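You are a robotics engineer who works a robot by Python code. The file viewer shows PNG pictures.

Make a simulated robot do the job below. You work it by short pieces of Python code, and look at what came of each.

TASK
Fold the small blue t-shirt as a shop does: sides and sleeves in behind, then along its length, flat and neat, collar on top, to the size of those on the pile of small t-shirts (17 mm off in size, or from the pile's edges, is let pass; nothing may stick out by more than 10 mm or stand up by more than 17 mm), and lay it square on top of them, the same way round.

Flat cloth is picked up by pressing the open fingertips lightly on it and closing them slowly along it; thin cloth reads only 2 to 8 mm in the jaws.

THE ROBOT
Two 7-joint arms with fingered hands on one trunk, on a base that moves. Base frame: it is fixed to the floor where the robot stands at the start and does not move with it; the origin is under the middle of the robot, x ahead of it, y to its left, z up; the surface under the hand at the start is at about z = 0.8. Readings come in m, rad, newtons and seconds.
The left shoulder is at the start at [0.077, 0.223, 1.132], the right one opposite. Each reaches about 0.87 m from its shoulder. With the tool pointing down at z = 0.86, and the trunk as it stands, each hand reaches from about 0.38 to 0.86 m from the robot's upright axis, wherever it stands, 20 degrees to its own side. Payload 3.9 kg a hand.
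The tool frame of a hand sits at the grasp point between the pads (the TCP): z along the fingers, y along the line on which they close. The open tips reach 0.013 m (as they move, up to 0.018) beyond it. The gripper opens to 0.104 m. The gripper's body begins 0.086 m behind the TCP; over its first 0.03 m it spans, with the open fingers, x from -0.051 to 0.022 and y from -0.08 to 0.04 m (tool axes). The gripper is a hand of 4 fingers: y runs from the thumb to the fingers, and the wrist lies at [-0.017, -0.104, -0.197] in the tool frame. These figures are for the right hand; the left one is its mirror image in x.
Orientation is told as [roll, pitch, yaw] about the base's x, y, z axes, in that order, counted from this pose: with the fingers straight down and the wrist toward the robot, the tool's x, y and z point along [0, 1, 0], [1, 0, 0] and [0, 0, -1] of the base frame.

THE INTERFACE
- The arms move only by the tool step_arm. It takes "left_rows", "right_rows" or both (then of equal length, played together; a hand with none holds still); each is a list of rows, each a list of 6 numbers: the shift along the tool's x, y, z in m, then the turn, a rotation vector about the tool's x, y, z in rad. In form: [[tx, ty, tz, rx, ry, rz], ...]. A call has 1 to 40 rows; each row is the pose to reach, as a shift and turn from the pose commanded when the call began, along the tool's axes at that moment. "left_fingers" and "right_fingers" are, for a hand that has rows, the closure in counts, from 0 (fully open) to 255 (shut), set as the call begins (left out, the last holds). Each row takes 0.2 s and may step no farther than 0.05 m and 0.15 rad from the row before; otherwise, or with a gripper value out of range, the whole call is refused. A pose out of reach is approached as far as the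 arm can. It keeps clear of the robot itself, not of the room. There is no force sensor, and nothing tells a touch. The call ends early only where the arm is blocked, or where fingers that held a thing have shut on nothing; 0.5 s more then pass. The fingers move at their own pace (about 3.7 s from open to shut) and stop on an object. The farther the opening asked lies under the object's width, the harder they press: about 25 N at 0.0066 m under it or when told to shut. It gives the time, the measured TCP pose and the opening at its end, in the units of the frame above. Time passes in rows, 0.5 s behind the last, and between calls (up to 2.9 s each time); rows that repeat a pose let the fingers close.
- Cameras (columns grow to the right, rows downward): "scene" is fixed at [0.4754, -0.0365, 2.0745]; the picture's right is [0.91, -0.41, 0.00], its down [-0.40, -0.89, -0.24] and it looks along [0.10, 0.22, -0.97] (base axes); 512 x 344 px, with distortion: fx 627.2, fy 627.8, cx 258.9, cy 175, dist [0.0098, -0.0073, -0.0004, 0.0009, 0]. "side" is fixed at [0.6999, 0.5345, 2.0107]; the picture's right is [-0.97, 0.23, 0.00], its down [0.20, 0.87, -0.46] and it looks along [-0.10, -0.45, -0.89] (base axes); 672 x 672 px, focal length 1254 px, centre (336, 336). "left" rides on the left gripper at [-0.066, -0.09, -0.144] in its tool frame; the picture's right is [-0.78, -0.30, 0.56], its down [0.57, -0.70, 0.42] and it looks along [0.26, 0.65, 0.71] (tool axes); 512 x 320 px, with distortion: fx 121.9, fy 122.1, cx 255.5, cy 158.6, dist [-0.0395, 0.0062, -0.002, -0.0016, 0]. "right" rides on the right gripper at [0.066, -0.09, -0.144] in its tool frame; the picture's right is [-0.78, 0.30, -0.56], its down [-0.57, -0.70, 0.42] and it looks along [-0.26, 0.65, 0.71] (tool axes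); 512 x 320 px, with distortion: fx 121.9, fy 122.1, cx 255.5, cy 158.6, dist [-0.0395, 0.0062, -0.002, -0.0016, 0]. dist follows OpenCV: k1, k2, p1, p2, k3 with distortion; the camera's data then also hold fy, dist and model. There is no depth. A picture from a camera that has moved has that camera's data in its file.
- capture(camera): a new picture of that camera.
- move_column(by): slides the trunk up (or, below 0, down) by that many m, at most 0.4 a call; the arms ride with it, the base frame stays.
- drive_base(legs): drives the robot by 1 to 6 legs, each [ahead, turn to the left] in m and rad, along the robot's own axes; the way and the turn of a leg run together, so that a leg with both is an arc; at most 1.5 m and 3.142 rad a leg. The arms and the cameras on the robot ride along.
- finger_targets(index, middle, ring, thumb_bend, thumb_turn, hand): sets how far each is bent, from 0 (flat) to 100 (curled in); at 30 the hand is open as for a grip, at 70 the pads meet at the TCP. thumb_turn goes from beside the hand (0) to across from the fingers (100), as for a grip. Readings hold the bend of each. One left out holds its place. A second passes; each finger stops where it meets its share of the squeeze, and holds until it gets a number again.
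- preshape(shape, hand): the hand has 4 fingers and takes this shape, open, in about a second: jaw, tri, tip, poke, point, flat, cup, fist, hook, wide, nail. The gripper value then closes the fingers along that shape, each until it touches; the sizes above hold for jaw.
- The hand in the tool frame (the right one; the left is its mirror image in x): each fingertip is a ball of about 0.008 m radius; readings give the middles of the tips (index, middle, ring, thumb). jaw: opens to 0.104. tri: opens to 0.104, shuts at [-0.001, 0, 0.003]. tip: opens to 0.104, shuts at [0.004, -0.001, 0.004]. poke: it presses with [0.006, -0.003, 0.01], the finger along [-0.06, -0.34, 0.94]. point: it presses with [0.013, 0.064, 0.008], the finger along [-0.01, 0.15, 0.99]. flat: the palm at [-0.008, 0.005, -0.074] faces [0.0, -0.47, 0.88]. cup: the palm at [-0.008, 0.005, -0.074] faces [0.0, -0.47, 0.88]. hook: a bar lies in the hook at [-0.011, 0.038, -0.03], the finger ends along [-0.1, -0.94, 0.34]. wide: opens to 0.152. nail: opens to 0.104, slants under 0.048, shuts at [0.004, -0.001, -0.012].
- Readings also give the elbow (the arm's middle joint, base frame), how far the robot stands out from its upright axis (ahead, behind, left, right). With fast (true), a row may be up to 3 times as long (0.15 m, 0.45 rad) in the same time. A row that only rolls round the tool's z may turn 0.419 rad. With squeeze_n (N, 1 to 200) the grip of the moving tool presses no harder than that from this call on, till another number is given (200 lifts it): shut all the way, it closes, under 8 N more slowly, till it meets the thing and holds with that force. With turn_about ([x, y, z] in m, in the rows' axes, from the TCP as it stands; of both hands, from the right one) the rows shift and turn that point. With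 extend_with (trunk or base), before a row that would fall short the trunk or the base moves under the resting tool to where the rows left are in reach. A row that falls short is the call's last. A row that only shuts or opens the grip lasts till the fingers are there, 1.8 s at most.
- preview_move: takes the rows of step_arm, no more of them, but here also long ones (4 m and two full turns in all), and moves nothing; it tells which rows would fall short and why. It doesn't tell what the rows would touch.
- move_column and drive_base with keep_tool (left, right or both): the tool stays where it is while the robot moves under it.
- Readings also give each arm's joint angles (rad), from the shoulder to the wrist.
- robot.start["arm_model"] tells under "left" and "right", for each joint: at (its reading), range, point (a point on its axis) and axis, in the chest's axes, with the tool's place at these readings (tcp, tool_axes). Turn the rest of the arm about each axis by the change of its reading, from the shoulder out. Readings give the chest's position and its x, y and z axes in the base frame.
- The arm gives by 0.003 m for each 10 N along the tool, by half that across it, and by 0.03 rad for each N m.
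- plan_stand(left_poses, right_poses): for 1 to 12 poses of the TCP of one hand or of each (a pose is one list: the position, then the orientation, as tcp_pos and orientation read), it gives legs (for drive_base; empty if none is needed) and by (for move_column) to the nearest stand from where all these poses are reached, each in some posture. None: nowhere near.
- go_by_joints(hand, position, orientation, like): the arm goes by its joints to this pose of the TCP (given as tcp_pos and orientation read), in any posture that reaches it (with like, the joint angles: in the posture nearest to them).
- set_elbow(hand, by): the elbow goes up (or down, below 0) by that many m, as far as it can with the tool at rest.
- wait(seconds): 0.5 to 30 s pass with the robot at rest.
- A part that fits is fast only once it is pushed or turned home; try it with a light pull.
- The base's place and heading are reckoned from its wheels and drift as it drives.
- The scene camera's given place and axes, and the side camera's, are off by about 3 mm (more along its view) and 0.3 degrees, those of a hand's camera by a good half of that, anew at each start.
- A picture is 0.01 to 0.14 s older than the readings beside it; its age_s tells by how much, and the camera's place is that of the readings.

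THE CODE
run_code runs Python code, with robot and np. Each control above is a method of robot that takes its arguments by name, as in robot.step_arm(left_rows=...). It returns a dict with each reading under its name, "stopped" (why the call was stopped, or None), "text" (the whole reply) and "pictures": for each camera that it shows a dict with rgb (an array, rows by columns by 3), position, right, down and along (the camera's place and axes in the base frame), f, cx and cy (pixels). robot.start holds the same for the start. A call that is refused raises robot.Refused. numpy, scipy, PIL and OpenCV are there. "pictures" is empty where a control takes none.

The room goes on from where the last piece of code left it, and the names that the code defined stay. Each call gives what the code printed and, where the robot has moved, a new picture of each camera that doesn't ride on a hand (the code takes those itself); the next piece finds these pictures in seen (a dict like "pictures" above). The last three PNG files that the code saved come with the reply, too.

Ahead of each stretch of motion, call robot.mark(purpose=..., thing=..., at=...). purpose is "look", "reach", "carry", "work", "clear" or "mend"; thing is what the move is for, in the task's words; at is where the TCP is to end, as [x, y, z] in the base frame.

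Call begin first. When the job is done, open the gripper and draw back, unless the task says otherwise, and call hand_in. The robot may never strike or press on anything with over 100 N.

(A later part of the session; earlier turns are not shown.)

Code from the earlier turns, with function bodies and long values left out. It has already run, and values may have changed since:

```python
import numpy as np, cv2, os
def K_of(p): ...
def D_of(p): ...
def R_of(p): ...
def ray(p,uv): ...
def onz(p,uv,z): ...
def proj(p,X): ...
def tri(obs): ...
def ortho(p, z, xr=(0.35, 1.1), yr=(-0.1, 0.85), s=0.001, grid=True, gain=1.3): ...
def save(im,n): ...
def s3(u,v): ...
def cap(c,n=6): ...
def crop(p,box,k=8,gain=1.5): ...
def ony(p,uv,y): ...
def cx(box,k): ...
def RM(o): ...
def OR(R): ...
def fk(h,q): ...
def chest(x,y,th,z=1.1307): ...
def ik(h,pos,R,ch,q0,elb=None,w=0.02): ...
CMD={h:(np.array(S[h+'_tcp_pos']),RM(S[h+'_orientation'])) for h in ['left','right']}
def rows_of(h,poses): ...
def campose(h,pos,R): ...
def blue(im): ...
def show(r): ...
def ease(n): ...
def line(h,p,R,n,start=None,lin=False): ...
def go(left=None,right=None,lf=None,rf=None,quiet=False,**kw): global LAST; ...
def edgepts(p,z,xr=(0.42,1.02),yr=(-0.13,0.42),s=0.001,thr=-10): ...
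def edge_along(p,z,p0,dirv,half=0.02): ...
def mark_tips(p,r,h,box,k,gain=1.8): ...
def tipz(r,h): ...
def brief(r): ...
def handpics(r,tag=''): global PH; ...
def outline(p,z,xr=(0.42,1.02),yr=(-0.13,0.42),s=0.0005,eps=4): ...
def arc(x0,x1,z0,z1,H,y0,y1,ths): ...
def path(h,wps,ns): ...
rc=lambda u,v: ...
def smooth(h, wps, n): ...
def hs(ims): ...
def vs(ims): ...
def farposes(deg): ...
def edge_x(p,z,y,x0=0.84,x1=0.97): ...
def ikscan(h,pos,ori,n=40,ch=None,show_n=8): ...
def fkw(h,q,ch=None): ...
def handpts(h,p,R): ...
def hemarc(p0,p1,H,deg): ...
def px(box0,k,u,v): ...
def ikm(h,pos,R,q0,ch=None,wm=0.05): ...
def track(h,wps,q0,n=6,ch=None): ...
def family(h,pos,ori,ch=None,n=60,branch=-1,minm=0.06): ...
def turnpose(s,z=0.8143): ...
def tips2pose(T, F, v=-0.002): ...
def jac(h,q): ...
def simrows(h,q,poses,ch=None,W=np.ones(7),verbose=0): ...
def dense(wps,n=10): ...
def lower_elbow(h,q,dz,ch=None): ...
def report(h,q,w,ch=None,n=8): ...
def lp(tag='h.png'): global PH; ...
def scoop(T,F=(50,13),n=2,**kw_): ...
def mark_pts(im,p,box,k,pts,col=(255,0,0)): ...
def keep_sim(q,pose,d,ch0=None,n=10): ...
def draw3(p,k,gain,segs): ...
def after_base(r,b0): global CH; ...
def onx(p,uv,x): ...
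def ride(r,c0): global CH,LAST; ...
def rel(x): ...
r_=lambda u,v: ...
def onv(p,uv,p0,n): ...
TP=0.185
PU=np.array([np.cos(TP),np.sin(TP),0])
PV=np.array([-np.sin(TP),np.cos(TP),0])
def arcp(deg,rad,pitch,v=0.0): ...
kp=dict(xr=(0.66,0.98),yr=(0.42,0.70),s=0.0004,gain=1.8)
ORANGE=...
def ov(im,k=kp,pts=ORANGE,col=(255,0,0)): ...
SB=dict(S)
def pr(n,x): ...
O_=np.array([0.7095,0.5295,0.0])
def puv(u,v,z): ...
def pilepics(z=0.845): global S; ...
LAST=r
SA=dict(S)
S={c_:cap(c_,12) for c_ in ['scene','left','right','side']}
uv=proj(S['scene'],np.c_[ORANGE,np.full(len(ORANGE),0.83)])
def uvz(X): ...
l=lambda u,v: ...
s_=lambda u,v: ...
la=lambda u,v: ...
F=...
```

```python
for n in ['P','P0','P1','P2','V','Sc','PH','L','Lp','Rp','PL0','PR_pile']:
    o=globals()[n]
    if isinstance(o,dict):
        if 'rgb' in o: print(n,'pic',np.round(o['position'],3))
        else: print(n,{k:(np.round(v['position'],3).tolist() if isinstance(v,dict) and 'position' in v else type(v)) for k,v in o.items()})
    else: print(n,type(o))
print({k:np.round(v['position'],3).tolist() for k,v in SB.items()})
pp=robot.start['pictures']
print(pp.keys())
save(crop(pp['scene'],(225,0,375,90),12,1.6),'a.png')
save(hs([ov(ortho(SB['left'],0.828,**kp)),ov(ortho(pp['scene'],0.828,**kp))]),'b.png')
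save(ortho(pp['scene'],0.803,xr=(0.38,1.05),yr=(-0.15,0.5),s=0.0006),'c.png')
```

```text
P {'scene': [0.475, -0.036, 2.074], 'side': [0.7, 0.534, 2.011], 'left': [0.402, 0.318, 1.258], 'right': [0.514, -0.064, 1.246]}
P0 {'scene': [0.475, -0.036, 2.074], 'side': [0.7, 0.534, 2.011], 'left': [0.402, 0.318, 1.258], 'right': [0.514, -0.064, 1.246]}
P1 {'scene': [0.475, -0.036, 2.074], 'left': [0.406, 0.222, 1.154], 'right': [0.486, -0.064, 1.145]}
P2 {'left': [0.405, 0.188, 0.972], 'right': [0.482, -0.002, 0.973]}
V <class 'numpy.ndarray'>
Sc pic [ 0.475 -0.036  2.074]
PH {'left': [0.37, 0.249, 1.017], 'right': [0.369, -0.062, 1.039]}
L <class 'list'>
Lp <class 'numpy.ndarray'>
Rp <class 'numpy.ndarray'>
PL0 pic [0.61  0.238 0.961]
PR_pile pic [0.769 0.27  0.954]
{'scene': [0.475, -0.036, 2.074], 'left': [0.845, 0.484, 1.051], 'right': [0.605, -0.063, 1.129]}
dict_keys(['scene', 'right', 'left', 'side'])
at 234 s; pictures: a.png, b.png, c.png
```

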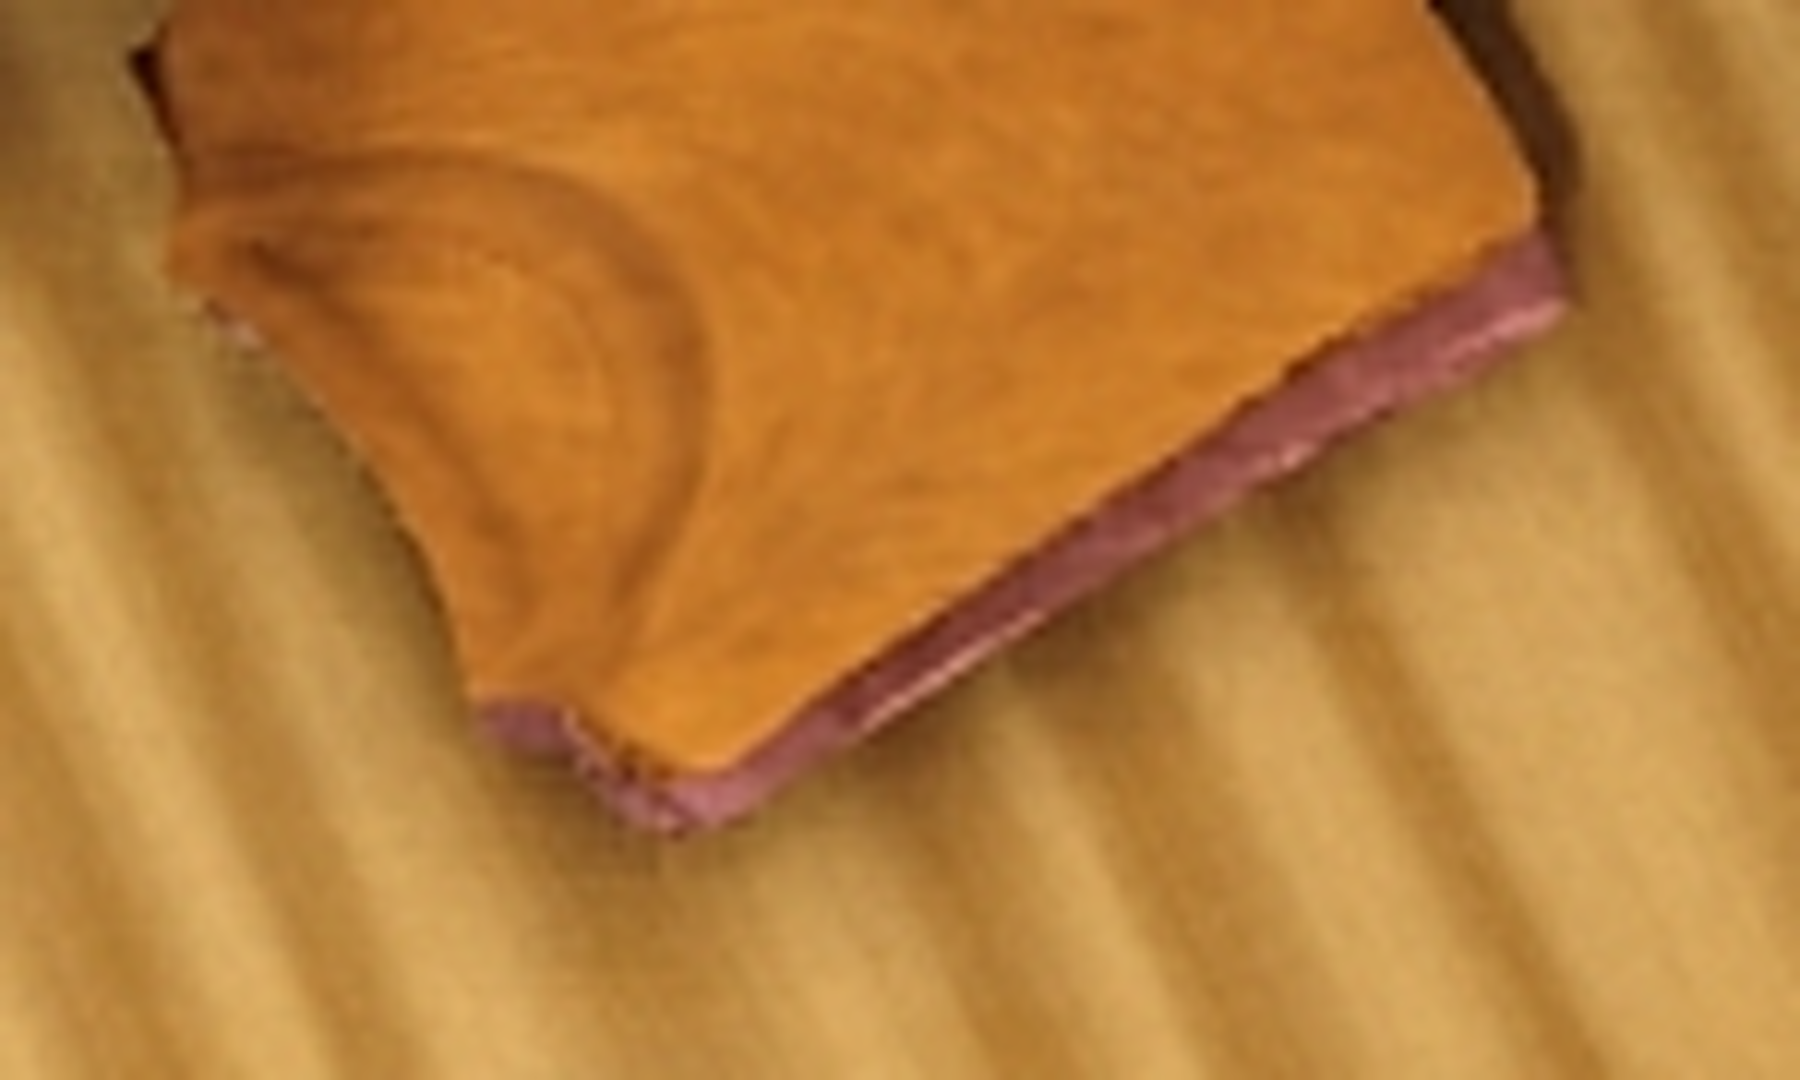

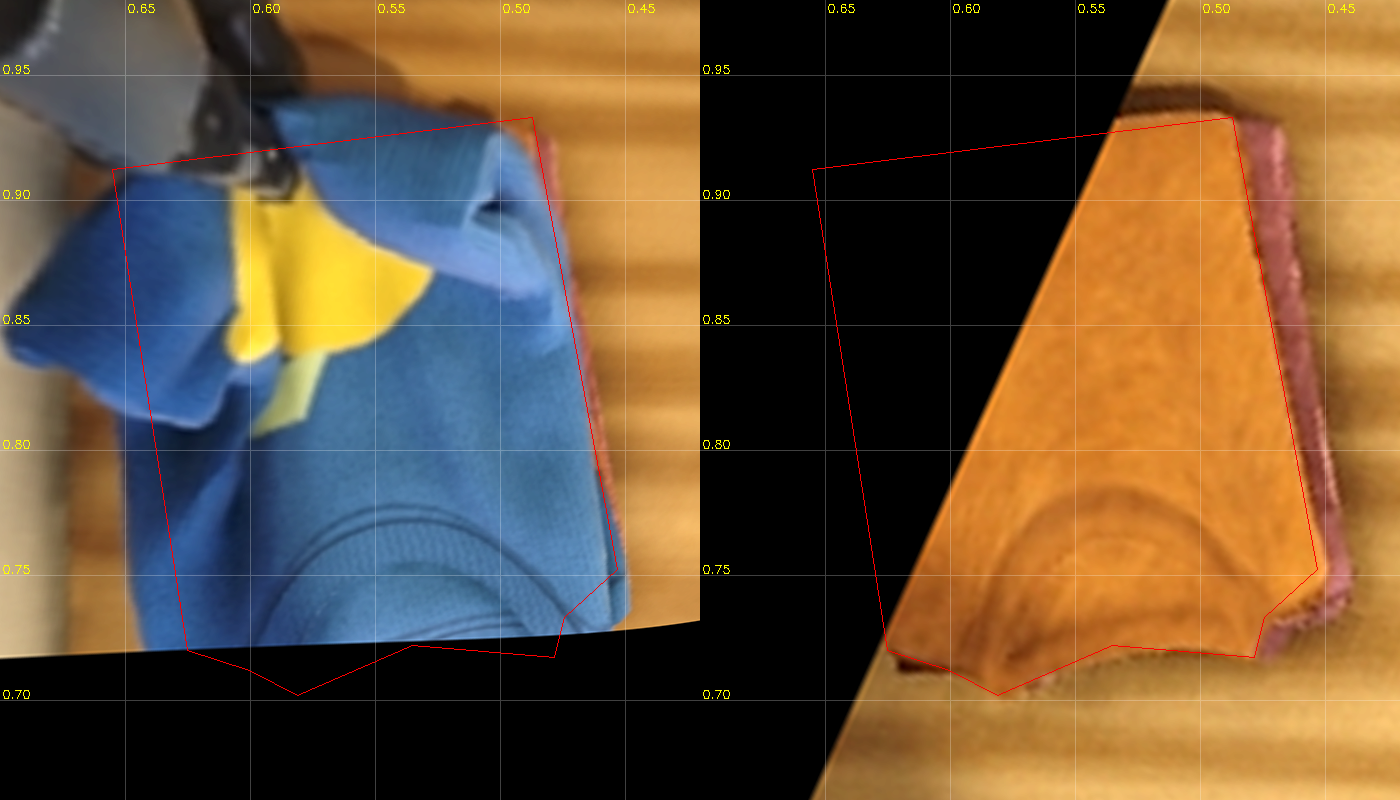

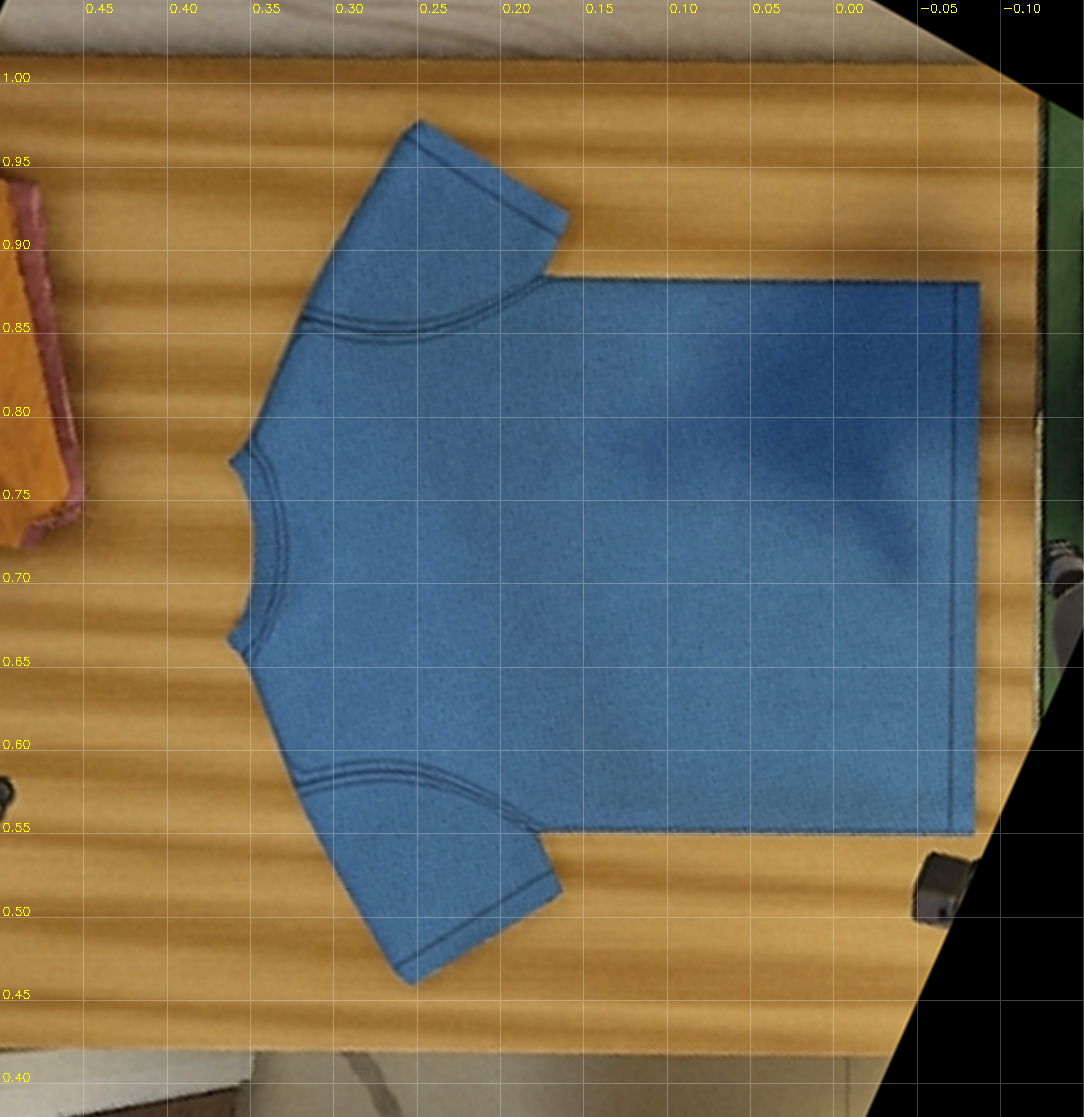

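```python
for z in (0.845,0.855,0.865):
    print('z',z)
    print(' left edge',[uvz(onz(S['left'],px((170,120),5,*p),z))[:2].tolist() for p in [(260,432),(283,530),(305,640),(335,770),(365,880),(395,962),(440,982)]])
    print(' right edge',[uvz(onz(S['left'],px((170,120),5,*p),z))[:2].tolist() for p in [(528,267),(575,310),(640,440),(690,540),(740,630),(790,740),(825,850),(815,878)]])
    print(' right edge sc',[uvz(onz(S['scene'],px((250,0),12,*p),z))[:2].tolist() for p in [(1245,10),(1200,110),(1060,280),(900,390),(700,500),(560,575),(430,635),(380,640)]])
print(LAST['text'])
```

```text
z 0.845
 left edge [[235.1, 106.9], [181.5, 104.0], [132.0, 103.9], [82.4, 101.8], [46.5, 98.1], [22.7, 92.1], [15.3, 74.3]]
 right edge [[232.4, -72.7], [202.6, -82.6], [143.9, -80.5], [106.9, -79.2], [77.7, -79.8], [47.6, -77.4], [22.5, -71.3], [17.6, -64.9]]
 right edge sc [[229.4, -57.2], [210.9, -68.5], [170.3, -81.2], [134.2, -82.2], [92.4, -79.2], [63.6, -76.9], [38.1, -73.2], [30.3, -68.9]]
z 0.855
 left edge [[230.2, 97.6], [178.7, 94.9], [131.0, 94.7], [83.3, 92.7], [48.9, 89.1], [26.0, 83.4], [18.8, 66.3]]
 right edge [[227.6, -75.1], [198.9, -84.5], [142.5, -82.5], [107.0, -81.3], [78.8, -81.9], [50.0, -79.6], [25.8, -73.7], [21.1, -67.5]]
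 right edge sc [[224.8, -60.9], [206.4, -72.1], [166.2, -84.7], [130.4, -85.7], [89.0, -82.8], [60.4, -80.4], [35.0, -76.7], [27.3, -72.5]]
z 0.865
 left edge [[225.3, 88.4], [175.8, 85.7], [130.1, 85.6], [84.3, 83.6], [51.2, 80.2], [29.3, 74.7], [22.4, 58.3]]
 right edge [[222.8, -77.4], [195.2, -86.5], [141.1, -84.5], [107.0, -83.4], [80.0, -84.0], [52.3, -81.7], [29.1, -76.1], [24.5, -70.2]]
 right edge sc [[220.2, -64.6], [202.0, -75.8], [162.1, -88.2], [126.6, -89.2], [85.5, -86.3], [57.2, -84.0], [32.0, -80.3], [24.3, -76.1]]
time: 234.1
left_tcp_pos: [0.9027, 0.4982, 0.952]
left_orientation: [-0.003, 0.094, 0.199]
left_opening: 0.0342
left_shape: fingers
left_bend: [40.0, 40.0, 40.0, 75.0, 100.0]
left_fingertips: [[-0.0112, 0.0458, 0.0043], [0.0108, 0.0477, 0.0041], [0.0343, 0.0468, 0.0002], [-0.0002, -0.0009, 0.0009]]
left_joint angles: [0.881, 0.553, 0.059, 1.133, 0.375, -1.517, 0.155]
left_elbow: [0.5068, 0.4162, 1.0161]
right_tcp_pos: [0.6683, 0.0499, 0.91]
right_orientation: [-0.002, -0.152, 1.597]
right_opening: 0.0227
right_shape: jaw
right_bend: [61.0, 61.0, 61.0, 61.0, 100.0]
right_fingertips: [[0.0079, 0.0187, 0.0044], [-0.0103, 0.0191, 0.0039], [-0.0311, 0.0196, -0.0004], [-0.0008, -0.0205, 0.0028]]
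right_joint angles: [1.243, 1.154, -1.417, 1.756, -0.86, 0.787, 2.0]
right_elbow: [0.479, -0.349, 1.146]
left joints allow a turn about the tool's z of: [0.873, -1.222]
trunk travel left (down, up): [-0.586, 0.354]
robot x, y, heading: [0.1877, 0.0779, 0.003]
stands out: [0.79, 0.24, 0.47, 0.5]
chest position: [0.1872, 0.078, 1.1344]
chest axes: [[1.0, 0.0014, -0.0003], [-0.0014, 1.0, 0.0], [0.0003, 0.0, 1.0]]
at 234 s; pictures: none, as the robot has not moved
```

```python
R_=RM((0,0.0,TP))
w=[(puv(137,-7,0.895),R_,1.0),(puv(135,-5,0.864),R_,1.7)]
poses=smooth('left',w,9)
o=simrows('left',LAST['left_joint angles'],poses); print(np.round(o[-1][0],2),o[-1][1])
robot.mark(purpose='reach',thing='small blue t-shirt',at=list(map(float,w[-1][0])))
r=go(left=poses,lf=15,quiet=True); brief(r); print(r['left_elbow'],r['left_bend'])
def pics2(z=0.85):
    global S
    S={c_:cap(c_,8) for c_ in ['scene','left']}
    save(crop(S['left'],(170,90,512,320),4,1.8),'b.png')
    save(crop(S['scene'],(225,0,375,90),10,1.6),'c.png')
S_prev=S; pics2()
```

```text
[ 0.51  0.53  0.19  1.41  0.39 -1.36  0.07] [0.4285 0.4374 0.9383]
l cmd [0.8431 0.5494 0.864 ] err [ 2.9 -1.7  1.8] ori [-0.004, -0.002, 0.18] op 0.0932 tips y,z [[53.5, 57.0, 55.7, -57.5], [4.4, 4.5, -0.1, 2.0]]
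r cmd [0.6665 0.0495 0.9112] err [ 1.7  0.4 -1.1] ori [-0.002, -0.152, 1.597] op 0.0227 tips y,z [[18.7, 19.1, 19.6, -20.5], [4.4, 3.9, -0.4, 2.8]]
[0.431, 0.437, 0.9399] [33.0, 32.0, 32.0, 36.0, 98.0]
at 236 s; pictures: scene, side, b.png, c.png
```

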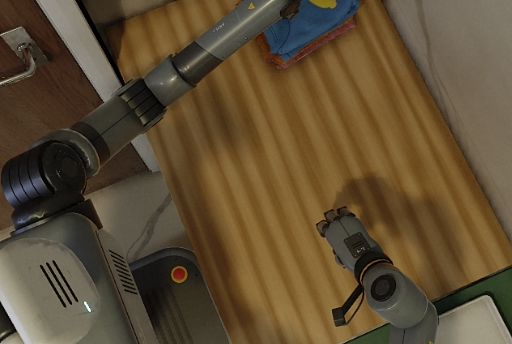

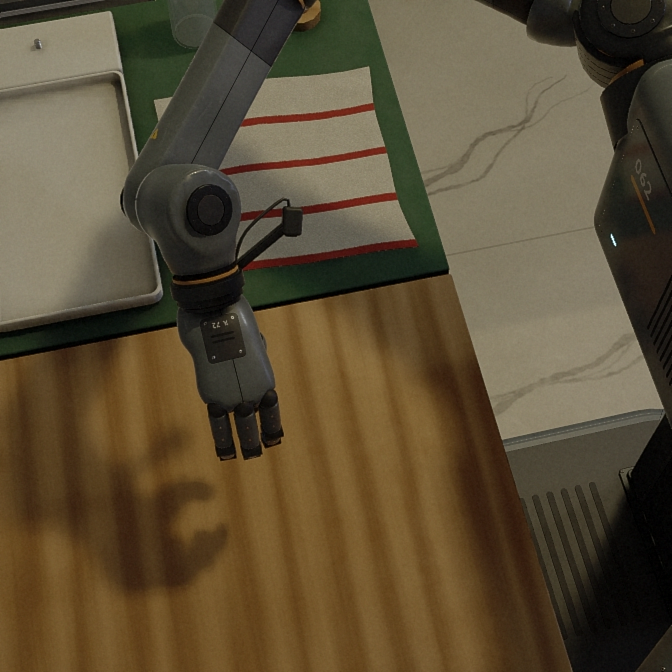

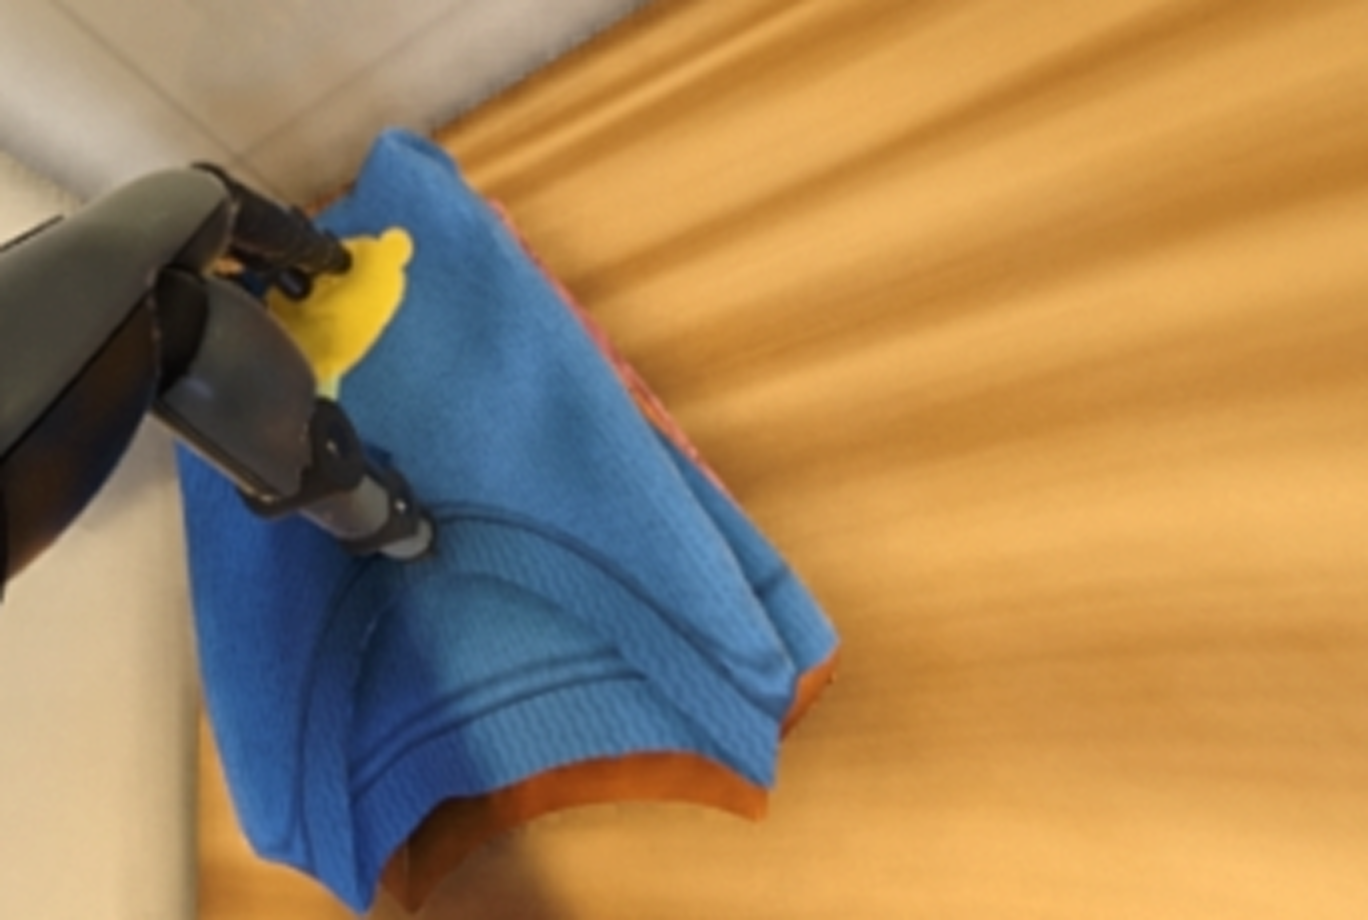

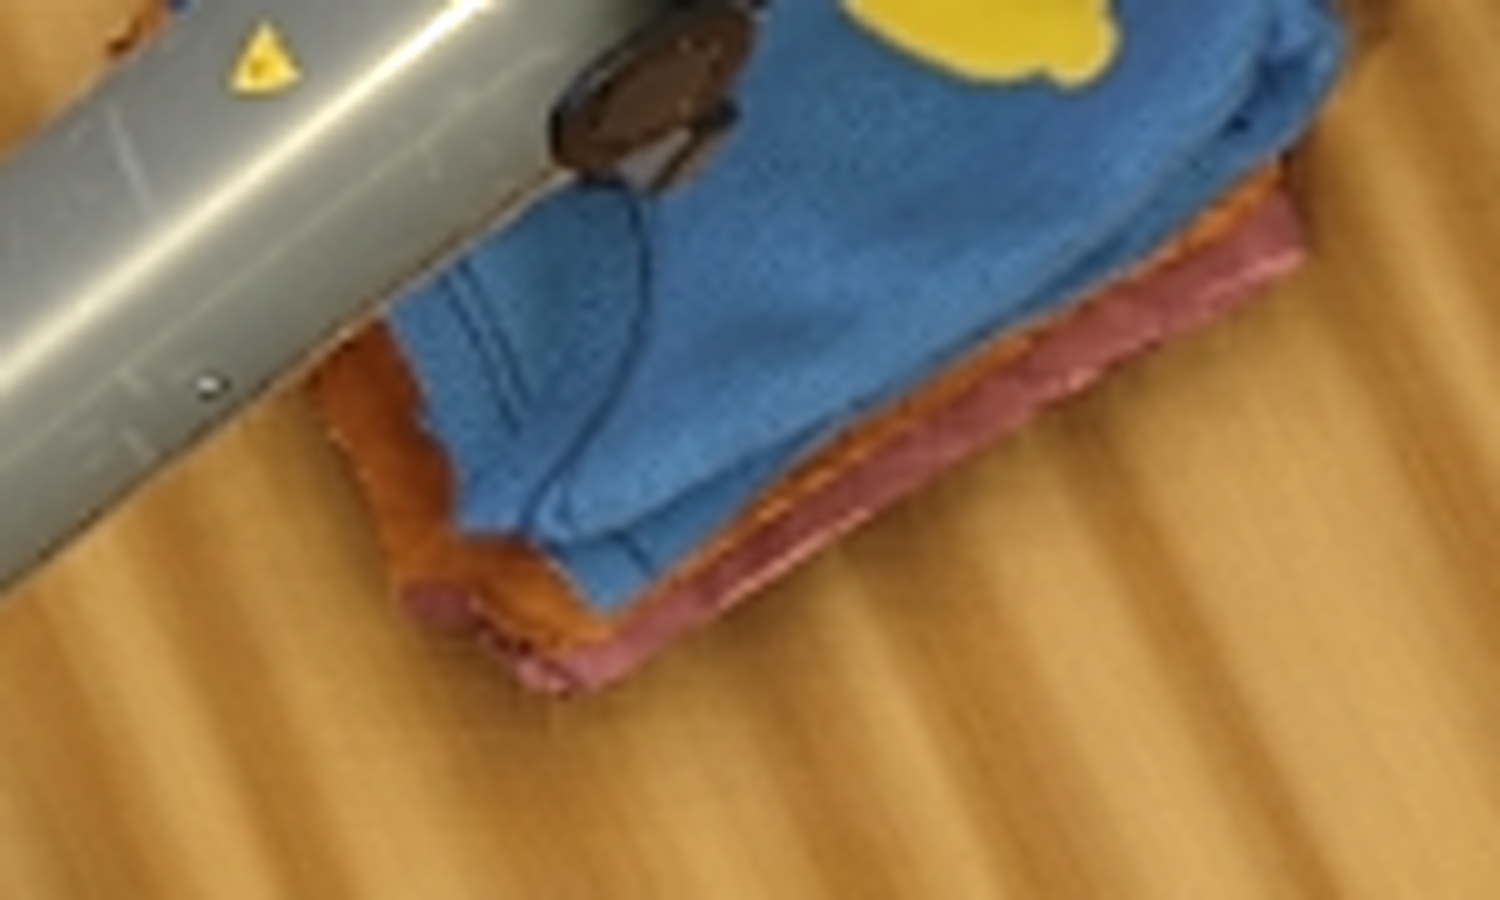

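```python
l2=lambda u,v:(S['left'],px((170,90),4,u,v)); s2=lambda u,v:(S['scene'],px((225,0),10,u,v)); l1=lambda u,v:(S_prev['left'],px((170,120),5,u,v))
F={'collar tip R':[l2(773,787),s2(458,528),l1(808,942)],
 'hem corner R':[l2(840,645),s2(605,613),l1(870,828)],
 'hem corner R ll':[l2(840,645),l1(870,828)],
 'or tip R':[l2(763,820),s2(395,582)],
 'or tip L':[l2(413,912),(pp['scene'],px((225,0),12,168,265))],
 'shoulder L':[l2(255,855),l1(397,964)],
 'shoulder R':[l2(795,668),l1(826,855)],
 'fold R':[l2(388,128),l1(528,267)],
}
for k_,o in F.items():
    X,res=tri(o); print(k_,np.round(X,4),uvz(X),res)
print('tip L',[uvz(onz(S['left'],px((170,90),4,363,912),z)) for z in (0.845,0.85,0.855)])
S_a=S
```

```text
collar tip R [0.7291 0.4745 0.8542] [  9.1 -57.6 854.2] [0.0007, 0.0007, 0.0003]
hem corner R [0.7495 0.4491 0.8454] [ 24.5 -86.4 845.4] [0.0026, 0.0028, 0.0003]
hem corner R ll [0.7466 0.45   0.8382] [ 21.9 -84.9 838.2] [0.0002, 0.0002]
or tip R [0.7169 0.4803 0.8274] [ -1.7 -49.7 827.4] [0.0012, 0.0012]
or tip L [0.7005 0.5764 0.8319] [ -0.3  47.8 831.9] [0.0007, 0.0007]
shoulder L [0.713  0.6258 0.8412] [ 21.2  94.  841.2] [0.0006, 0.0006]
shoulder R [0.7464 0.4616 0.8541] [ 23.8 -73.6 854.1] [0.0008, 0.0008]
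fold R [0.9393 0.4965 0.8754] [219.8 -74.7 875.4] [0.0052, 0.0052]
tip L [array([  5.2,  53.6, 845. ]), array([  6.4,  49.8, 850. ]), array([  7.6,  46. , 855. ])]
at 236 s; pictures: none, as the robot has not moved
```

```python
robot.mark(purpose='work',thing='small blue t-shirt',at=list(map(float,puv(135,-5,0.85))))
r=go(left=line('left',puv(135,-5,0.855),R_,3,lin=True),quiet=True); brief(r)
for z in (0.852,0.849):
    e=(np.array(r['left_tcp_pos'])-CMD['left'][0])*1000
    if e[2]>2.5: break
    r=go(left=line('left',puv(135,-5,z),R_,1,lin=True),quiet=True); brief(r)
pics2()
```

```text
l cmd [0.8431 0.5494 0.855 ] err [ 3.3 -2.   4.1] ori [-0.002, -0.007, 0.18] op 0.0947 tips y,z [[55.0, 57.0, 56.7, -57.8], [4.2, 4.5, 0.2, 1.9]]
r cmd [0.6665 0.0495 0.9112] err [ 1.3  0.1 -1. ] ori [-0.002, -0.152, 1.597] op 0.0227 tips y,z [[18.7, 19.1, 19.6, -20.5], [4.4, 3.9, -0.4, 2.8]]
at 238 s; pictures: scene, side, b.png, c.png
```

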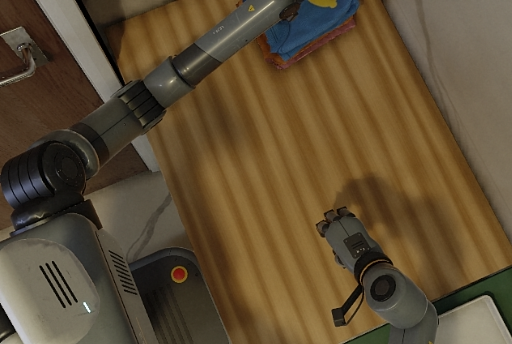

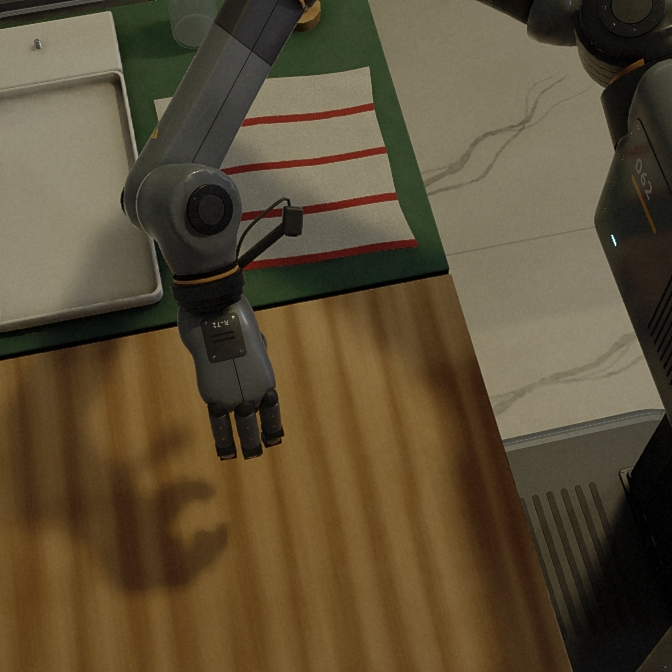

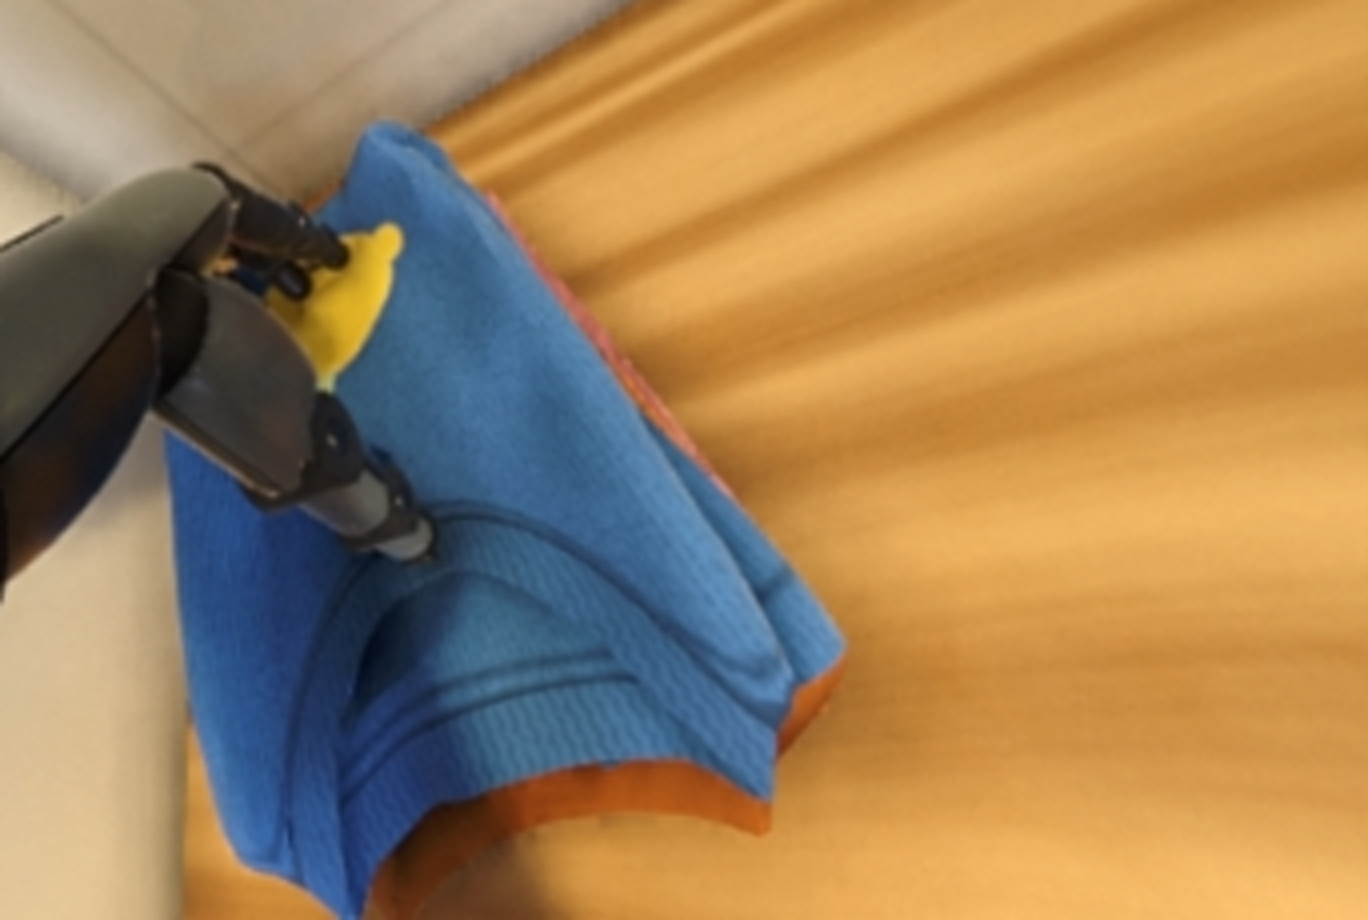

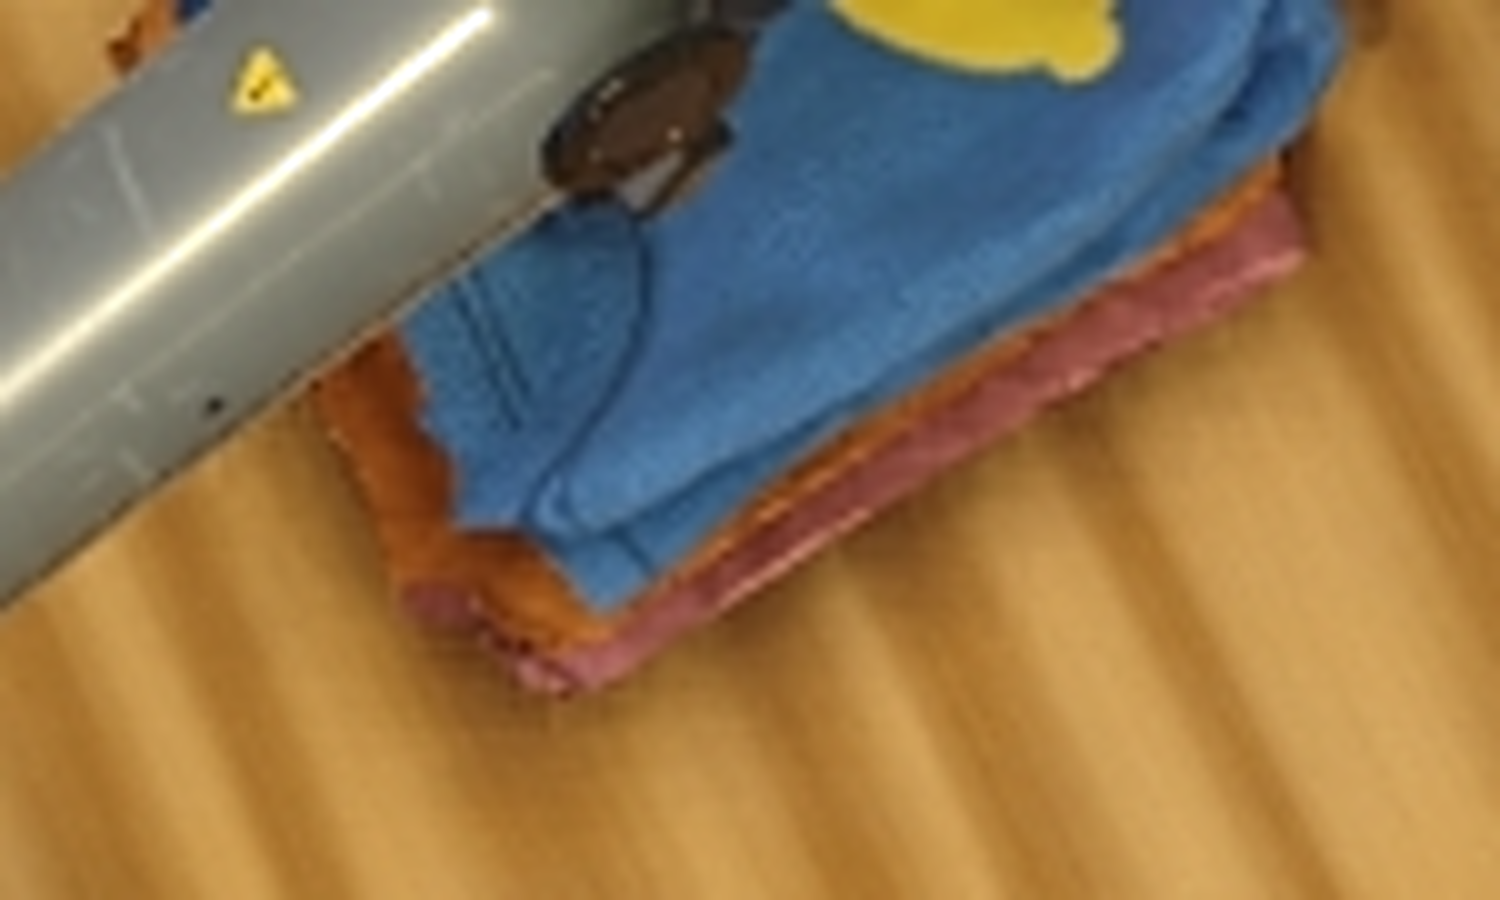

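```python
S_b=S
robot.mark(purpose='work',thing='small blue t-shirt',at=list(map(float,puv(128,-5,0.855))))
r=go(left=line('left',puv(128,-5,0.8555),R_,3,lin=True),quiet=True); brief(r)
pics2()
a=crop(S_b['scene'],(250,0,375,80),7,1.6); b=crop(S['scene'],(250,0,375,80),7,1.6)
d=np.clip(128+(b.astype(int)-a.astype(int))*2,0,255).astype(np.uint8)
save(hs([b,d]),'a.png')
```

```text
l cmd [0.8362 0.5481 0.8555] err [ 2.9 -1.7  3. ] ori [-0.002, -0.005, 0.18] op 0.0932 tips y,z [[58.6, 57.0, 56.7, -52.3], [2.7, 4.5, 0.2, 3.2]]
r cmd [0.6665 0.0495 0.9112] err [ 1.6  0.3 -1.1] ori [-0.002, -0.152, 1.597] op 0.0227 tips y,z [[18.7, 19.1, 19.6, -20.5], [4.4, 3.9, -0.4, 2.8]]
at 239 s; pictures: scene, side, b.png, c.png, a.png
```

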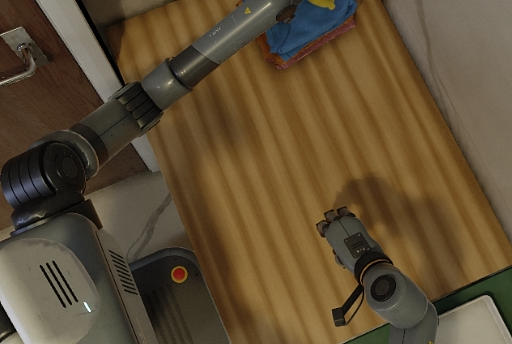

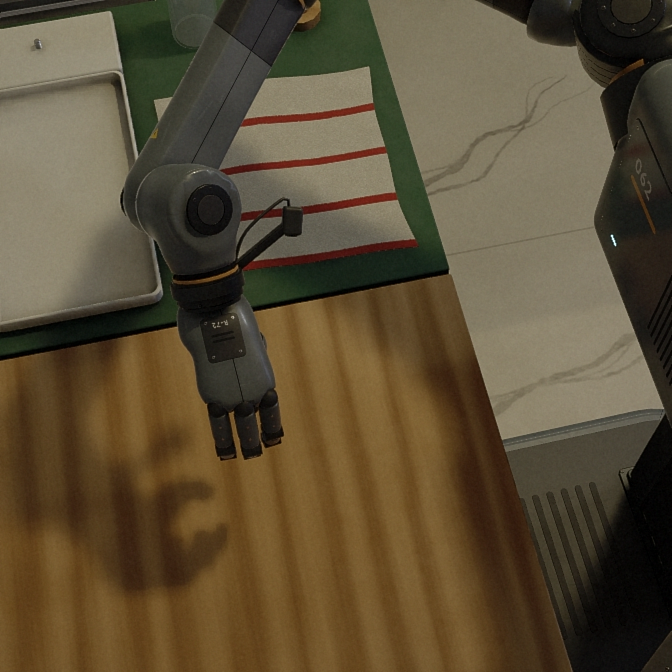

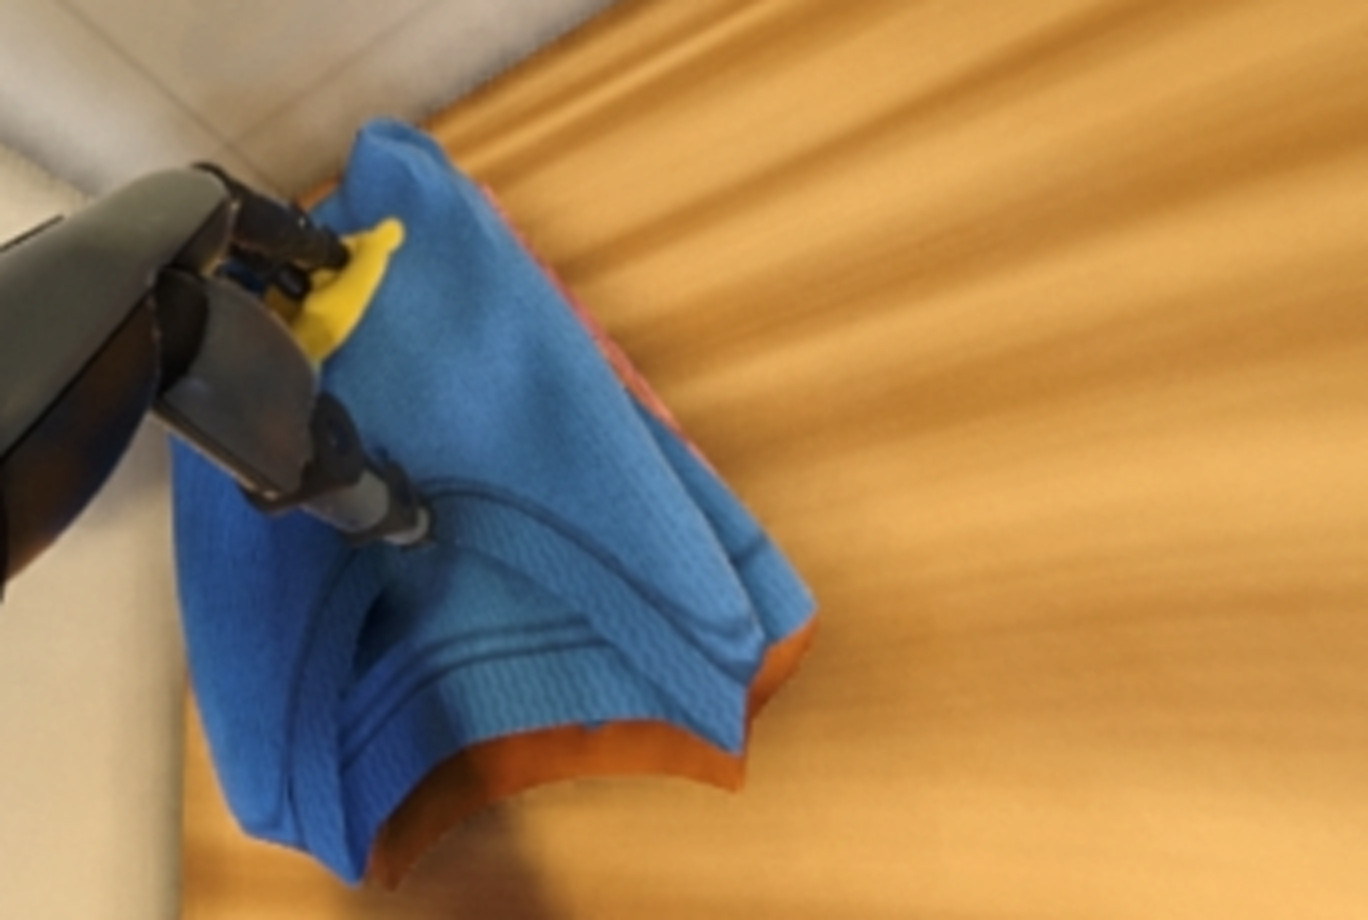

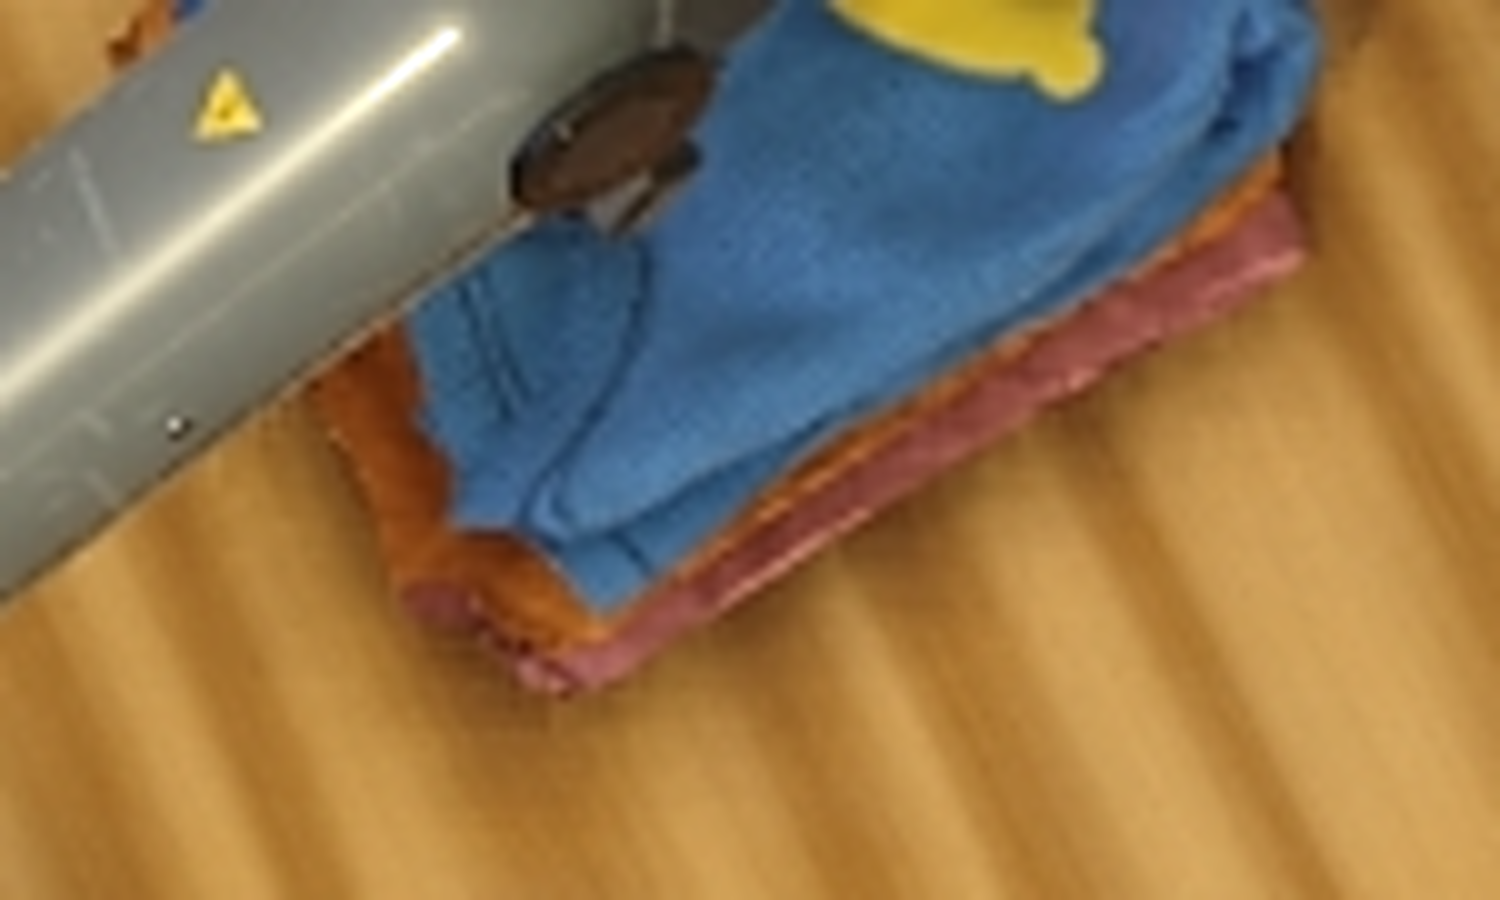

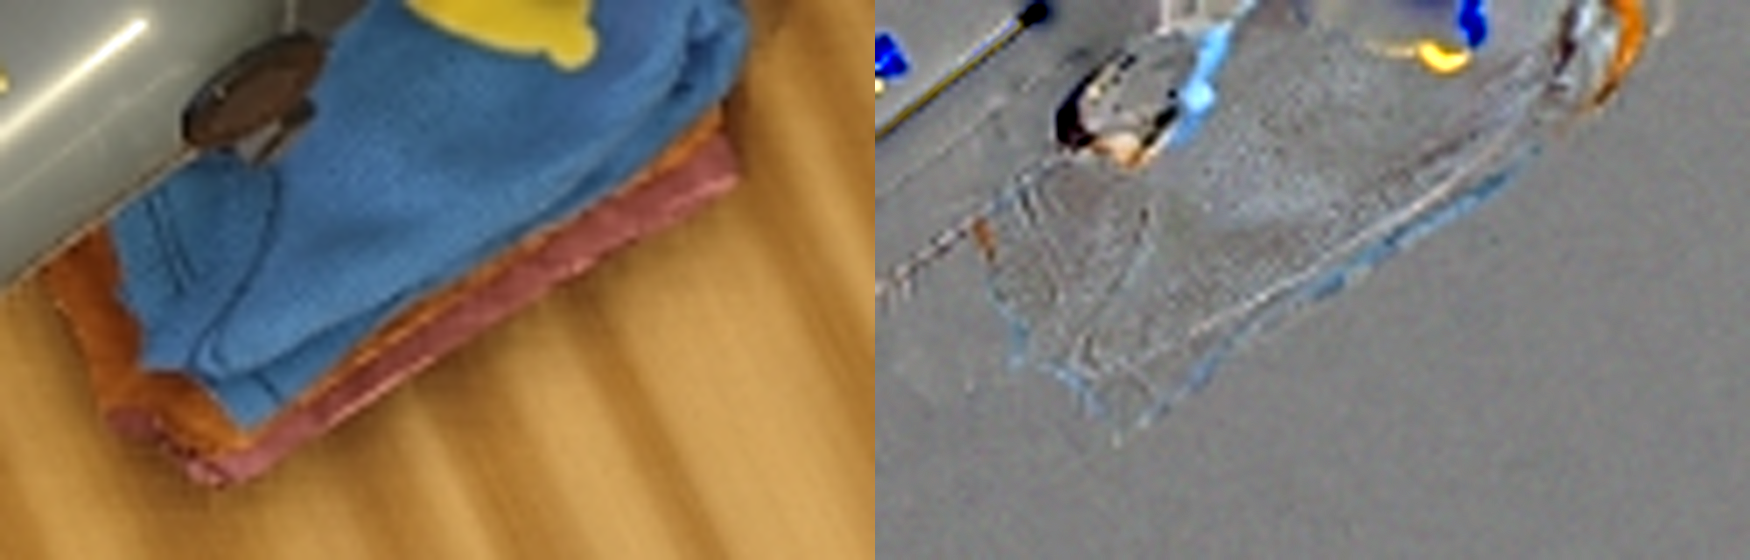

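```python
S_c=S
robot.mark(purpose='work',thing='small blue t-shirt',at=list(map(float,puv(121,-5,0.8555))))
r=go(left=line('left',puv(121,-5,0.8558),R_,3,lin=True),quiet=True); brief(r)
pics2()
def dif(Sa):
    a=crop(Sa['scene'],(250,0,375,80),7,1.6); b=crop(S['scene'],(250,0,375,80),7,1.6)
    d=np.clip(128+(b.astype(int)-a.astype(int))*2,0,255).astype(np.uint8)
    save(hs([b,d]),'a.png')
dif(S_b)
```

```text
l cmd [0.8294 0.5468 0.8558] err [ 2.6 -1.6  3.1] ori [-0.002, -0.005, 0.18] op 0.0918 tips y,z [[55.8, 57.0, 56.7, -52.3], [4.2, 4.5, 0.2, 3.2]]
r cmd [0.6665 0.0495 0.9112] err [ 1.6  0.3 -1.1] ori [-0.002, -0.152, 1.597] op 0.0227 tips y,z [[18.7, 19.1, 19.6, -20.5], [4.4, 3.9, -0.4, 2.8]]
at 240 s; pictures: scene, side, b.png, c.png, a.png
```

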